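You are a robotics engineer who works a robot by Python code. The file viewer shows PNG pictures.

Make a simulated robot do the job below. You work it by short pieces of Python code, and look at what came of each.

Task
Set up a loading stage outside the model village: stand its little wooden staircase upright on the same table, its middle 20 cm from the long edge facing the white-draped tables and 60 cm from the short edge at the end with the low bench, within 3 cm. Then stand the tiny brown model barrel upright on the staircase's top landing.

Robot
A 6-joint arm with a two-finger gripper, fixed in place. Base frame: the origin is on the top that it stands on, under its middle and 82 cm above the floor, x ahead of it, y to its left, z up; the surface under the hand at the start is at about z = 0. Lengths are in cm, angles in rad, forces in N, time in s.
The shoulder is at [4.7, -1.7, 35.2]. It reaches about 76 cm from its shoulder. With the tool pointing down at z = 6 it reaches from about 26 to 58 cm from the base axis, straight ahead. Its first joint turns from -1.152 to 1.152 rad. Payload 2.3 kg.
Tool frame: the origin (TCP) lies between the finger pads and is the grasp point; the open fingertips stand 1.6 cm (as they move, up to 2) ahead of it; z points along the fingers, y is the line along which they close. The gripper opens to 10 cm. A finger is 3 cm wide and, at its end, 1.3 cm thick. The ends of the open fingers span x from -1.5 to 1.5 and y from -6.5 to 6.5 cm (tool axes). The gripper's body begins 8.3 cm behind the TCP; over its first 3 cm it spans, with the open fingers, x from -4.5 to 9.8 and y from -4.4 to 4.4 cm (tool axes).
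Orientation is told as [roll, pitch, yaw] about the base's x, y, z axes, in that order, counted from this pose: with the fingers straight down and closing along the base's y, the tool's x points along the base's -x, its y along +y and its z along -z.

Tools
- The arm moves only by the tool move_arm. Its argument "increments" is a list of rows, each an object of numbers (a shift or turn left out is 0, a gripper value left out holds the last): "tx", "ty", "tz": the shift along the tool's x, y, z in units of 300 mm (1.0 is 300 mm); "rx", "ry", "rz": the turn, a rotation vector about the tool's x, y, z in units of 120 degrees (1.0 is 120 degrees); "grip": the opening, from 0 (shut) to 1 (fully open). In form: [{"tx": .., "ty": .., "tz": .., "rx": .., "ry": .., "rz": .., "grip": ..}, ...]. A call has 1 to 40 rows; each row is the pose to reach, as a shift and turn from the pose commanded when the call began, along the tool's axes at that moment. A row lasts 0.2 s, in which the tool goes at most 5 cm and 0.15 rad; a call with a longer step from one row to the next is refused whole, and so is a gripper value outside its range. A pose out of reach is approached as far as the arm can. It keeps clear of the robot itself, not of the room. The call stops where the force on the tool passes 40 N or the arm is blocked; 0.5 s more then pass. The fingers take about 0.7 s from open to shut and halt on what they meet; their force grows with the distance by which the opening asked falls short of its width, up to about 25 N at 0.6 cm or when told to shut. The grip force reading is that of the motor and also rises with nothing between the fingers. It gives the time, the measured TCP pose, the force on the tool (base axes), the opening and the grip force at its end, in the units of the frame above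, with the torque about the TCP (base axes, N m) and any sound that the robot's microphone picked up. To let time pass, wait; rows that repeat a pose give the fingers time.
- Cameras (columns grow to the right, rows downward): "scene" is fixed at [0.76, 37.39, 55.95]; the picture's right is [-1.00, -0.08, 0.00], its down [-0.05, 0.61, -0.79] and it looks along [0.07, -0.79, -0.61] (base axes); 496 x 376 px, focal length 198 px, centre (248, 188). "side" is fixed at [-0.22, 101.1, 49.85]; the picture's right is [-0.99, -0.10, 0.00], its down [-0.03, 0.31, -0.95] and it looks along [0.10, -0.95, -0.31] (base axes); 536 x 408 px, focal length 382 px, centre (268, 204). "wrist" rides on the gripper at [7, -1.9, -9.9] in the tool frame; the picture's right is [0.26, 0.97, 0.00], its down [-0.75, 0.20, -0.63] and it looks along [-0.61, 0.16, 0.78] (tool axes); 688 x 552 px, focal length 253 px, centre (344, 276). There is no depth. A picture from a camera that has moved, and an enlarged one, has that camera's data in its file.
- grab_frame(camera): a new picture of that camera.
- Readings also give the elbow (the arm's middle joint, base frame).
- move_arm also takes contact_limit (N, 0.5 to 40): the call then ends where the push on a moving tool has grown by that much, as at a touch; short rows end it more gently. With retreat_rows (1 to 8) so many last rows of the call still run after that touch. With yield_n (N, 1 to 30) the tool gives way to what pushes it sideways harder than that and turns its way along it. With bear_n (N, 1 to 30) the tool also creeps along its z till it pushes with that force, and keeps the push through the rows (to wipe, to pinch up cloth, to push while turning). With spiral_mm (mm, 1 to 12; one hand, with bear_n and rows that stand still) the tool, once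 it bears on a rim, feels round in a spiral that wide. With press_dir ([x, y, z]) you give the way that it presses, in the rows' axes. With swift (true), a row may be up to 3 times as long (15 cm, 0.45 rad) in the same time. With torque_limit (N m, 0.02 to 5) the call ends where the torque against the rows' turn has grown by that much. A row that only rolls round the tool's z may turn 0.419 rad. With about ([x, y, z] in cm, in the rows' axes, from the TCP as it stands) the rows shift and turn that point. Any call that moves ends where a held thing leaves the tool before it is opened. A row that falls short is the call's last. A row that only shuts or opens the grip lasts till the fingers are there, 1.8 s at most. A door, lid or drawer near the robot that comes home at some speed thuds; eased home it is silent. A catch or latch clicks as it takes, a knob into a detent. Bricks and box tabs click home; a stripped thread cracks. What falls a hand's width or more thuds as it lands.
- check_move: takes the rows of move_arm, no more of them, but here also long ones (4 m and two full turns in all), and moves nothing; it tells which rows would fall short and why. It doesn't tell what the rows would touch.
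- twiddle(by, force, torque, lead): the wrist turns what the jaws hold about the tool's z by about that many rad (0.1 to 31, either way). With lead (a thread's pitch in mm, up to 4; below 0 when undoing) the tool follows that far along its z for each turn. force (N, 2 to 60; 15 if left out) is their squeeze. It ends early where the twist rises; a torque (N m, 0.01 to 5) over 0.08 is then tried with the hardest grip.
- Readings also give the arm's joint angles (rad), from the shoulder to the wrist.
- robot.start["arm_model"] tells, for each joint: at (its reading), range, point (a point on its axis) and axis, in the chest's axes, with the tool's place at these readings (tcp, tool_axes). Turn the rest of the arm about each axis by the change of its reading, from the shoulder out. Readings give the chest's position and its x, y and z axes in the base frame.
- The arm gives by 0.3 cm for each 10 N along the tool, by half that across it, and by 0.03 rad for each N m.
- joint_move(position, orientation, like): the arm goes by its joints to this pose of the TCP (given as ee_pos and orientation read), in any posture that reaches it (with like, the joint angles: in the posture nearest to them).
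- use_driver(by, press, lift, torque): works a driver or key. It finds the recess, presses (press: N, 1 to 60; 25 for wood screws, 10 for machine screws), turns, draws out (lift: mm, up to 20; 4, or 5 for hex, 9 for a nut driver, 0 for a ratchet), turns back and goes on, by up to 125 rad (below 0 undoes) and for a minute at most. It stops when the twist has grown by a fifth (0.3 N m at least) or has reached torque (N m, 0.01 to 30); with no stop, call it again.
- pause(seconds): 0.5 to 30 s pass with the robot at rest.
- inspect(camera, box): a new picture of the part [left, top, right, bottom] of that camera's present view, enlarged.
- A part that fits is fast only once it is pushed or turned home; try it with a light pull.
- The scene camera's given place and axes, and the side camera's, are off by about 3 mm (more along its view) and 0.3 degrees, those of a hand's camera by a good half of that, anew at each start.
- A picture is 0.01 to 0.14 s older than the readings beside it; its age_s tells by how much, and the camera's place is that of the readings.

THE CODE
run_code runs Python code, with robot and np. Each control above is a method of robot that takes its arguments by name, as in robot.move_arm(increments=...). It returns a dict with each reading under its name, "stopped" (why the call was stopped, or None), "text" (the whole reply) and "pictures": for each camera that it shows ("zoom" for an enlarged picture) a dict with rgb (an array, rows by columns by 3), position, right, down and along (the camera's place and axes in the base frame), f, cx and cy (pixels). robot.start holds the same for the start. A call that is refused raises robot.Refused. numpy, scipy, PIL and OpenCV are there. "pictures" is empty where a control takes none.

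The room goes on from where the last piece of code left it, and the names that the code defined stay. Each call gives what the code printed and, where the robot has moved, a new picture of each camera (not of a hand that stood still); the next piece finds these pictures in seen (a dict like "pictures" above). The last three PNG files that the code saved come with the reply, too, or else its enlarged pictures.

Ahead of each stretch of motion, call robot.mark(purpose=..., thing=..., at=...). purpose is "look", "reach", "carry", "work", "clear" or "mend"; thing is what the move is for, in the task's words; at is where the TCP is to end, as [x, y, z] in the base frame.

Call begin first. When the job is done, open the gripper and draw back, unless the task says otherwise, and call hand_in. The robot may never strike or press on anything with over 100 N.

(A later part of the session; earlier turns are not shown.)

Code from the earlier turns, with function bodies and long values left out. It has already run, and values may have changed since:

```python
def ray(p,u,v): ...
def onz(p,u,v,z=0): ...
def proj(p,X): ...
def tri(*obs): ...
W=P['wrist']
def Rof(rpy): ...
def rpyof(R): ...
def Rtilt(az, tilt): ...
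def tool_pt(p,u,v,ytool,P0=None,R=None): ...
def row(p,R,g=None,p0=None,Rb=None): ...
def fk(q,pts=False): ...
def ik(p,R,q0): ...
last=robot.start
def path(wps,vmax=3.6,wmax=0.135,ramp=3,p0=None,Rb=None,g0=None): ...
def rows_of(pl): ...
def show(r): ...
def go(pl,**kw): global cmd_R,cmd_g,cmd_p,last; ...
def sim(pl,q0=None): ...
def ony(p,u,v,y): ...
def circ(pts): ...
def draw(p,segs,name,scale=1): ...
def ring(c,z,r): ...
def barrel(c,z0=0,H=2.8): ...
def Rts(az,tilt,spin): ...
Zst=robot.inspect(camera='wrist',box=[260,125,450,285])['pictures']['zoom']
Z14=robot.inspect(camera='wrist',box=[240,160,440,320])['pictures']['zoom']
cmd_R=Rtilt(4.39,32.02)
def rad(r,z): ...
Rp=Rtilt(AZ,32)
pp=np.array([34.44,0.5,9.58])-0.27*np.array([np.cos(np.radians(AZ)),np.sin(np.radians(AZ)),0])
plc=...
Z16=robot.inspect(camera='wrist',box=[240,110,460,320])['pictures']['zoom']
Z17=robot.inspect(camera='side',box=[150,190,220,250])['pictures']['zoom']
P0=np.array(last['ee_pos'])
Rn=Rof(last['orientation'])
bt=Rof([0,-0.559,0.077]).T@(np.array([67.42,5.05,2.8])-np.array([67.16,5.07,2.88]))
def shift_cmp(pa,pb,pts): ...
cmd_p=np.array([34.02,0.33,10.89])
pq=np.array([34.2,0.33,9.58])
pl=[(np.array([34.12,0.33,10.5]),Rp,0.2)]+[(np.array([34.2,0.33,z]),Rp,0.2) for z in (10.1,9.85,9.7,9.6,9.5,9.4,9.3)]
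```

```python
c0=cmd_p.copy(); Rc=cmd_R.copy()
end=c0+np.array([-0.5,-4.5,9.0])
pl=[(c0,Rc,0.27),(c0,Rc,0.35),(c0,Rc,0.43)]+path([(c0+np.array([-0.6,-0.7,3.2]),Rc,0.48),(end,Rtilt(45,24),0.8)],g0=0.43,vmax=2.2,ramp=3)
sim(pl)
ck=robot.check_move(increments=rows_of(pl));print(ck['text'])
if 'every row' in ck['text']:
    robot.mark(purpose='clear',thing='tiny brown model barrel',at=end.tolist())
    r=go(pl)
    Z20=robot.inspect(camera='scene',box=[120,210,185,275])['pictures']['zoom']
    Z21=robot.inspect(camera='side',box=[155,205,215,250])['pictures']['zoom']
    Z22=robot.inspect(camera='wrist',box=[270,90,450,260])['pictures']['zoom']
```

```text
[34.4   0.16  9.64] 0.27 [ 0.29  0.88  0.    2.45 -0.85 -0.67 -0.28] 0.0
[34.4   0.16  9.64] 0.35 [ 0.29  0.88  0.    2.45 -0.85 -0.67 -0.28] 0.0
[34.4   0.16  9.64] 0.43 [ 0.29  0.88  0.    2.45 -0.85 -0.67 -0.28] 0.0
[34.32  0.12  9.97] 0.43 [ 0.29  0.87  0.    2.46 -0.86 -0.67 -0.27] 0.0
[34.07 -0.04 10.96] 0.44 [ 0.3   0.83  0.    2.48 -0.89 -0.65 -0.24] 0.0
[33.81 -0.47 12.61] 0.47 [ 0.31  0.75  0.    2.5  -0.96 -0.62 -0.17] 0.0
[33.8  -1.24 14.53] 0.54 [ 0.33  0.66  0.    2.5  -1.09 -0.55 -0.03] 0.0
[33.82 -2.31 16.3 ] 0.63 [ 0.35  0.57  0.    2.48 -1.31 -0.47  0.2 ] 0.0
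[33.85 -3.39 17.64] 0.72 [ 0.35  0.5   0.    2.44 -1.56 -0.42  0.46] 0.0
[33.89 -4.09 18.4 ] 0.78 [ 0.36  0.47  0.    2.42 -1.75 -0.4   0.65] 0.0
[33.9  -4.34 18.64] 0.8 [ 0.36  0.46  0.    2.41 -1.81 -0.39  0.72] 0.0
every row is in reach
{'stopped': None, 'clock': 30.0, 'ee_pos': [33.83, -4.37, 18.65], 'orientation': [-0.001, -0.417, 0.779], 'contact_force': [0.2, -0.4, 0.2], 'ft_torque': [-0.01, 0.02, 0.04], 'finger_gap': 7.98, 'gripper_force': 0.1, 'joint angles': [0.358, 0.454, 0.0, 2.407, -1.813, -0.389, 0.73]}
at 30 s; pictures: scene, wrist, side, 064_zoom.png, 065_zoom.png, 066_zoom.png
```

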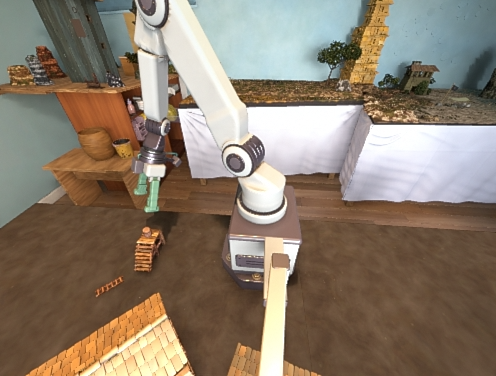

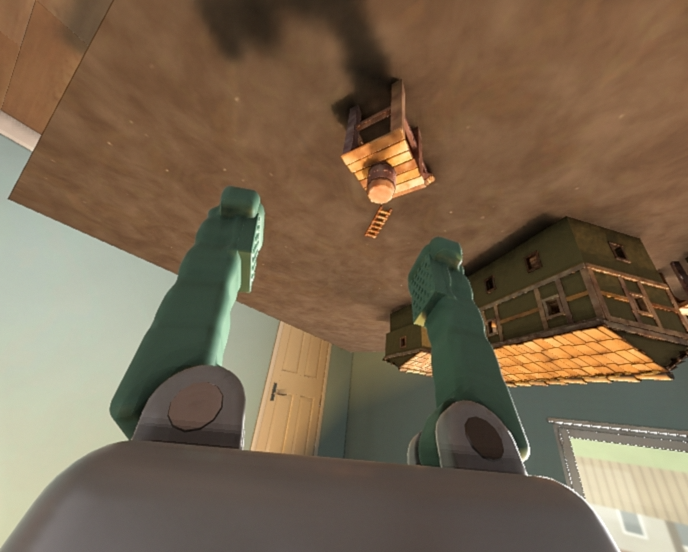

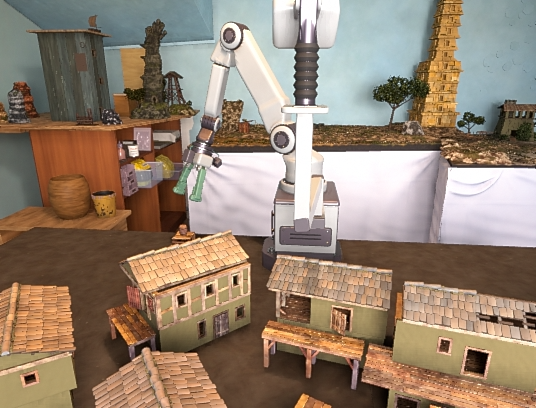

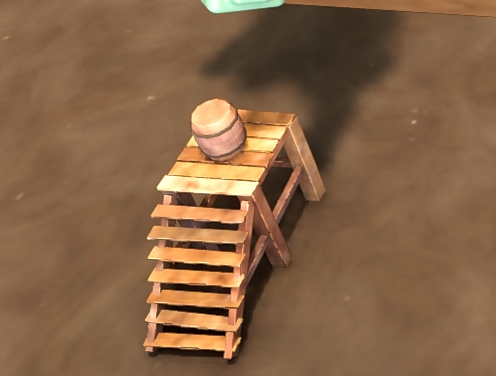

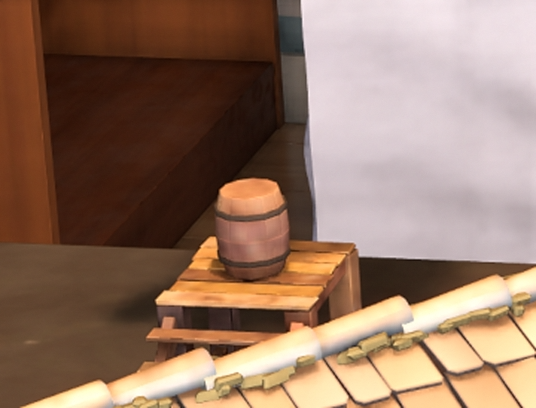

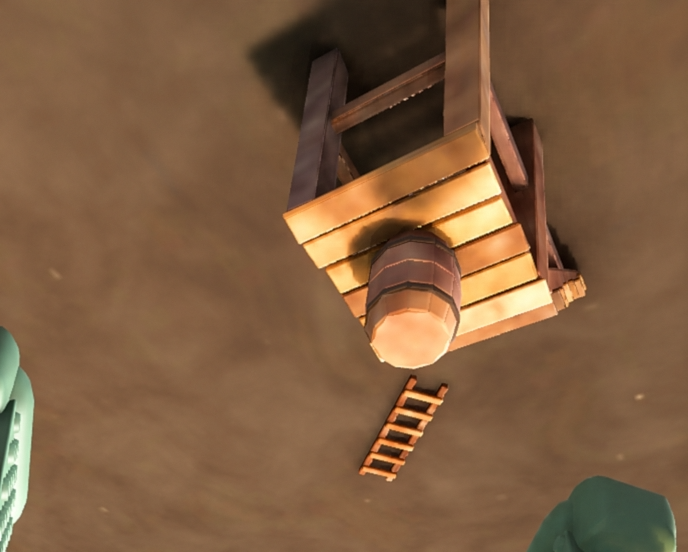

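```python
Wf=seen['wrist']
print('corner',onz(Wf,9,198),tri((Wf,9,198),(W,257,402)),'long edge',onz(Wf,98,0),onz(Wf,42,134))
cs=[onz(Z22,u,v,6.7) for u,v in [(478,123),(284,215),(552,303)]];print('landing',cs)
print('back foot',onz(Wf,401,79),'stair feet',onz(Z20,149,352),onz(Z20,228,361),onz(Z22,586,294,0.8))
print('barrel top',tri((Z22,410,339),(Z20,213,116),(Z21,249,190)))
print('ladder',[onz(Z22,u,v) for u,v in [(413,377),(446,385),(361,473),(391,480)]])
xm=(cs[0][0]+cs[1][0])/2; ym=(cs[0][1]+onz(Z22,586,294,0.8)[1])/2
print('from short edge',94.4-xm,'from long edge',ym+17.1)
```

```text
corner [ 93.8  -17.09   0.  ] (array([ 95.75, -17.18,  -0.74]), [0.03335436121893193, 0.03335436121893432]) long edge [ 49.41 -17.94   0.  ] [ 70.41 -17.26   0.  ]
landing [array([31.69, -2.38,  6.7 ]), array([36.75, -2.4 ,  6.7 ]), array([31.67,  3.19,  6.7 ])]
back foot [31.72 -2.41  0.  ] stair feet [37.06  8.88  0.  ] [32.74  9.    0.  ] [31.8   8.57  0.8 ]
barrel top (array([34.63,  0.62,  9.42]), [0.22524514116421782, 0.24646195673594934, 0.30901118032998276])
ladder [array([39.29, 10.5 ,  0.  ]), array([38.24, 11.51,  0.  ]), array([44.31, 15.48,  0.  ]), array([43.2 , 16.58,  0.  ])]
from short edge 60.17855459113859 from long edge 20.19491930196414
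at 30 s; pictures: none, as the robot has not moved
```

Request:
hand_in()

```text
Handed in.
```

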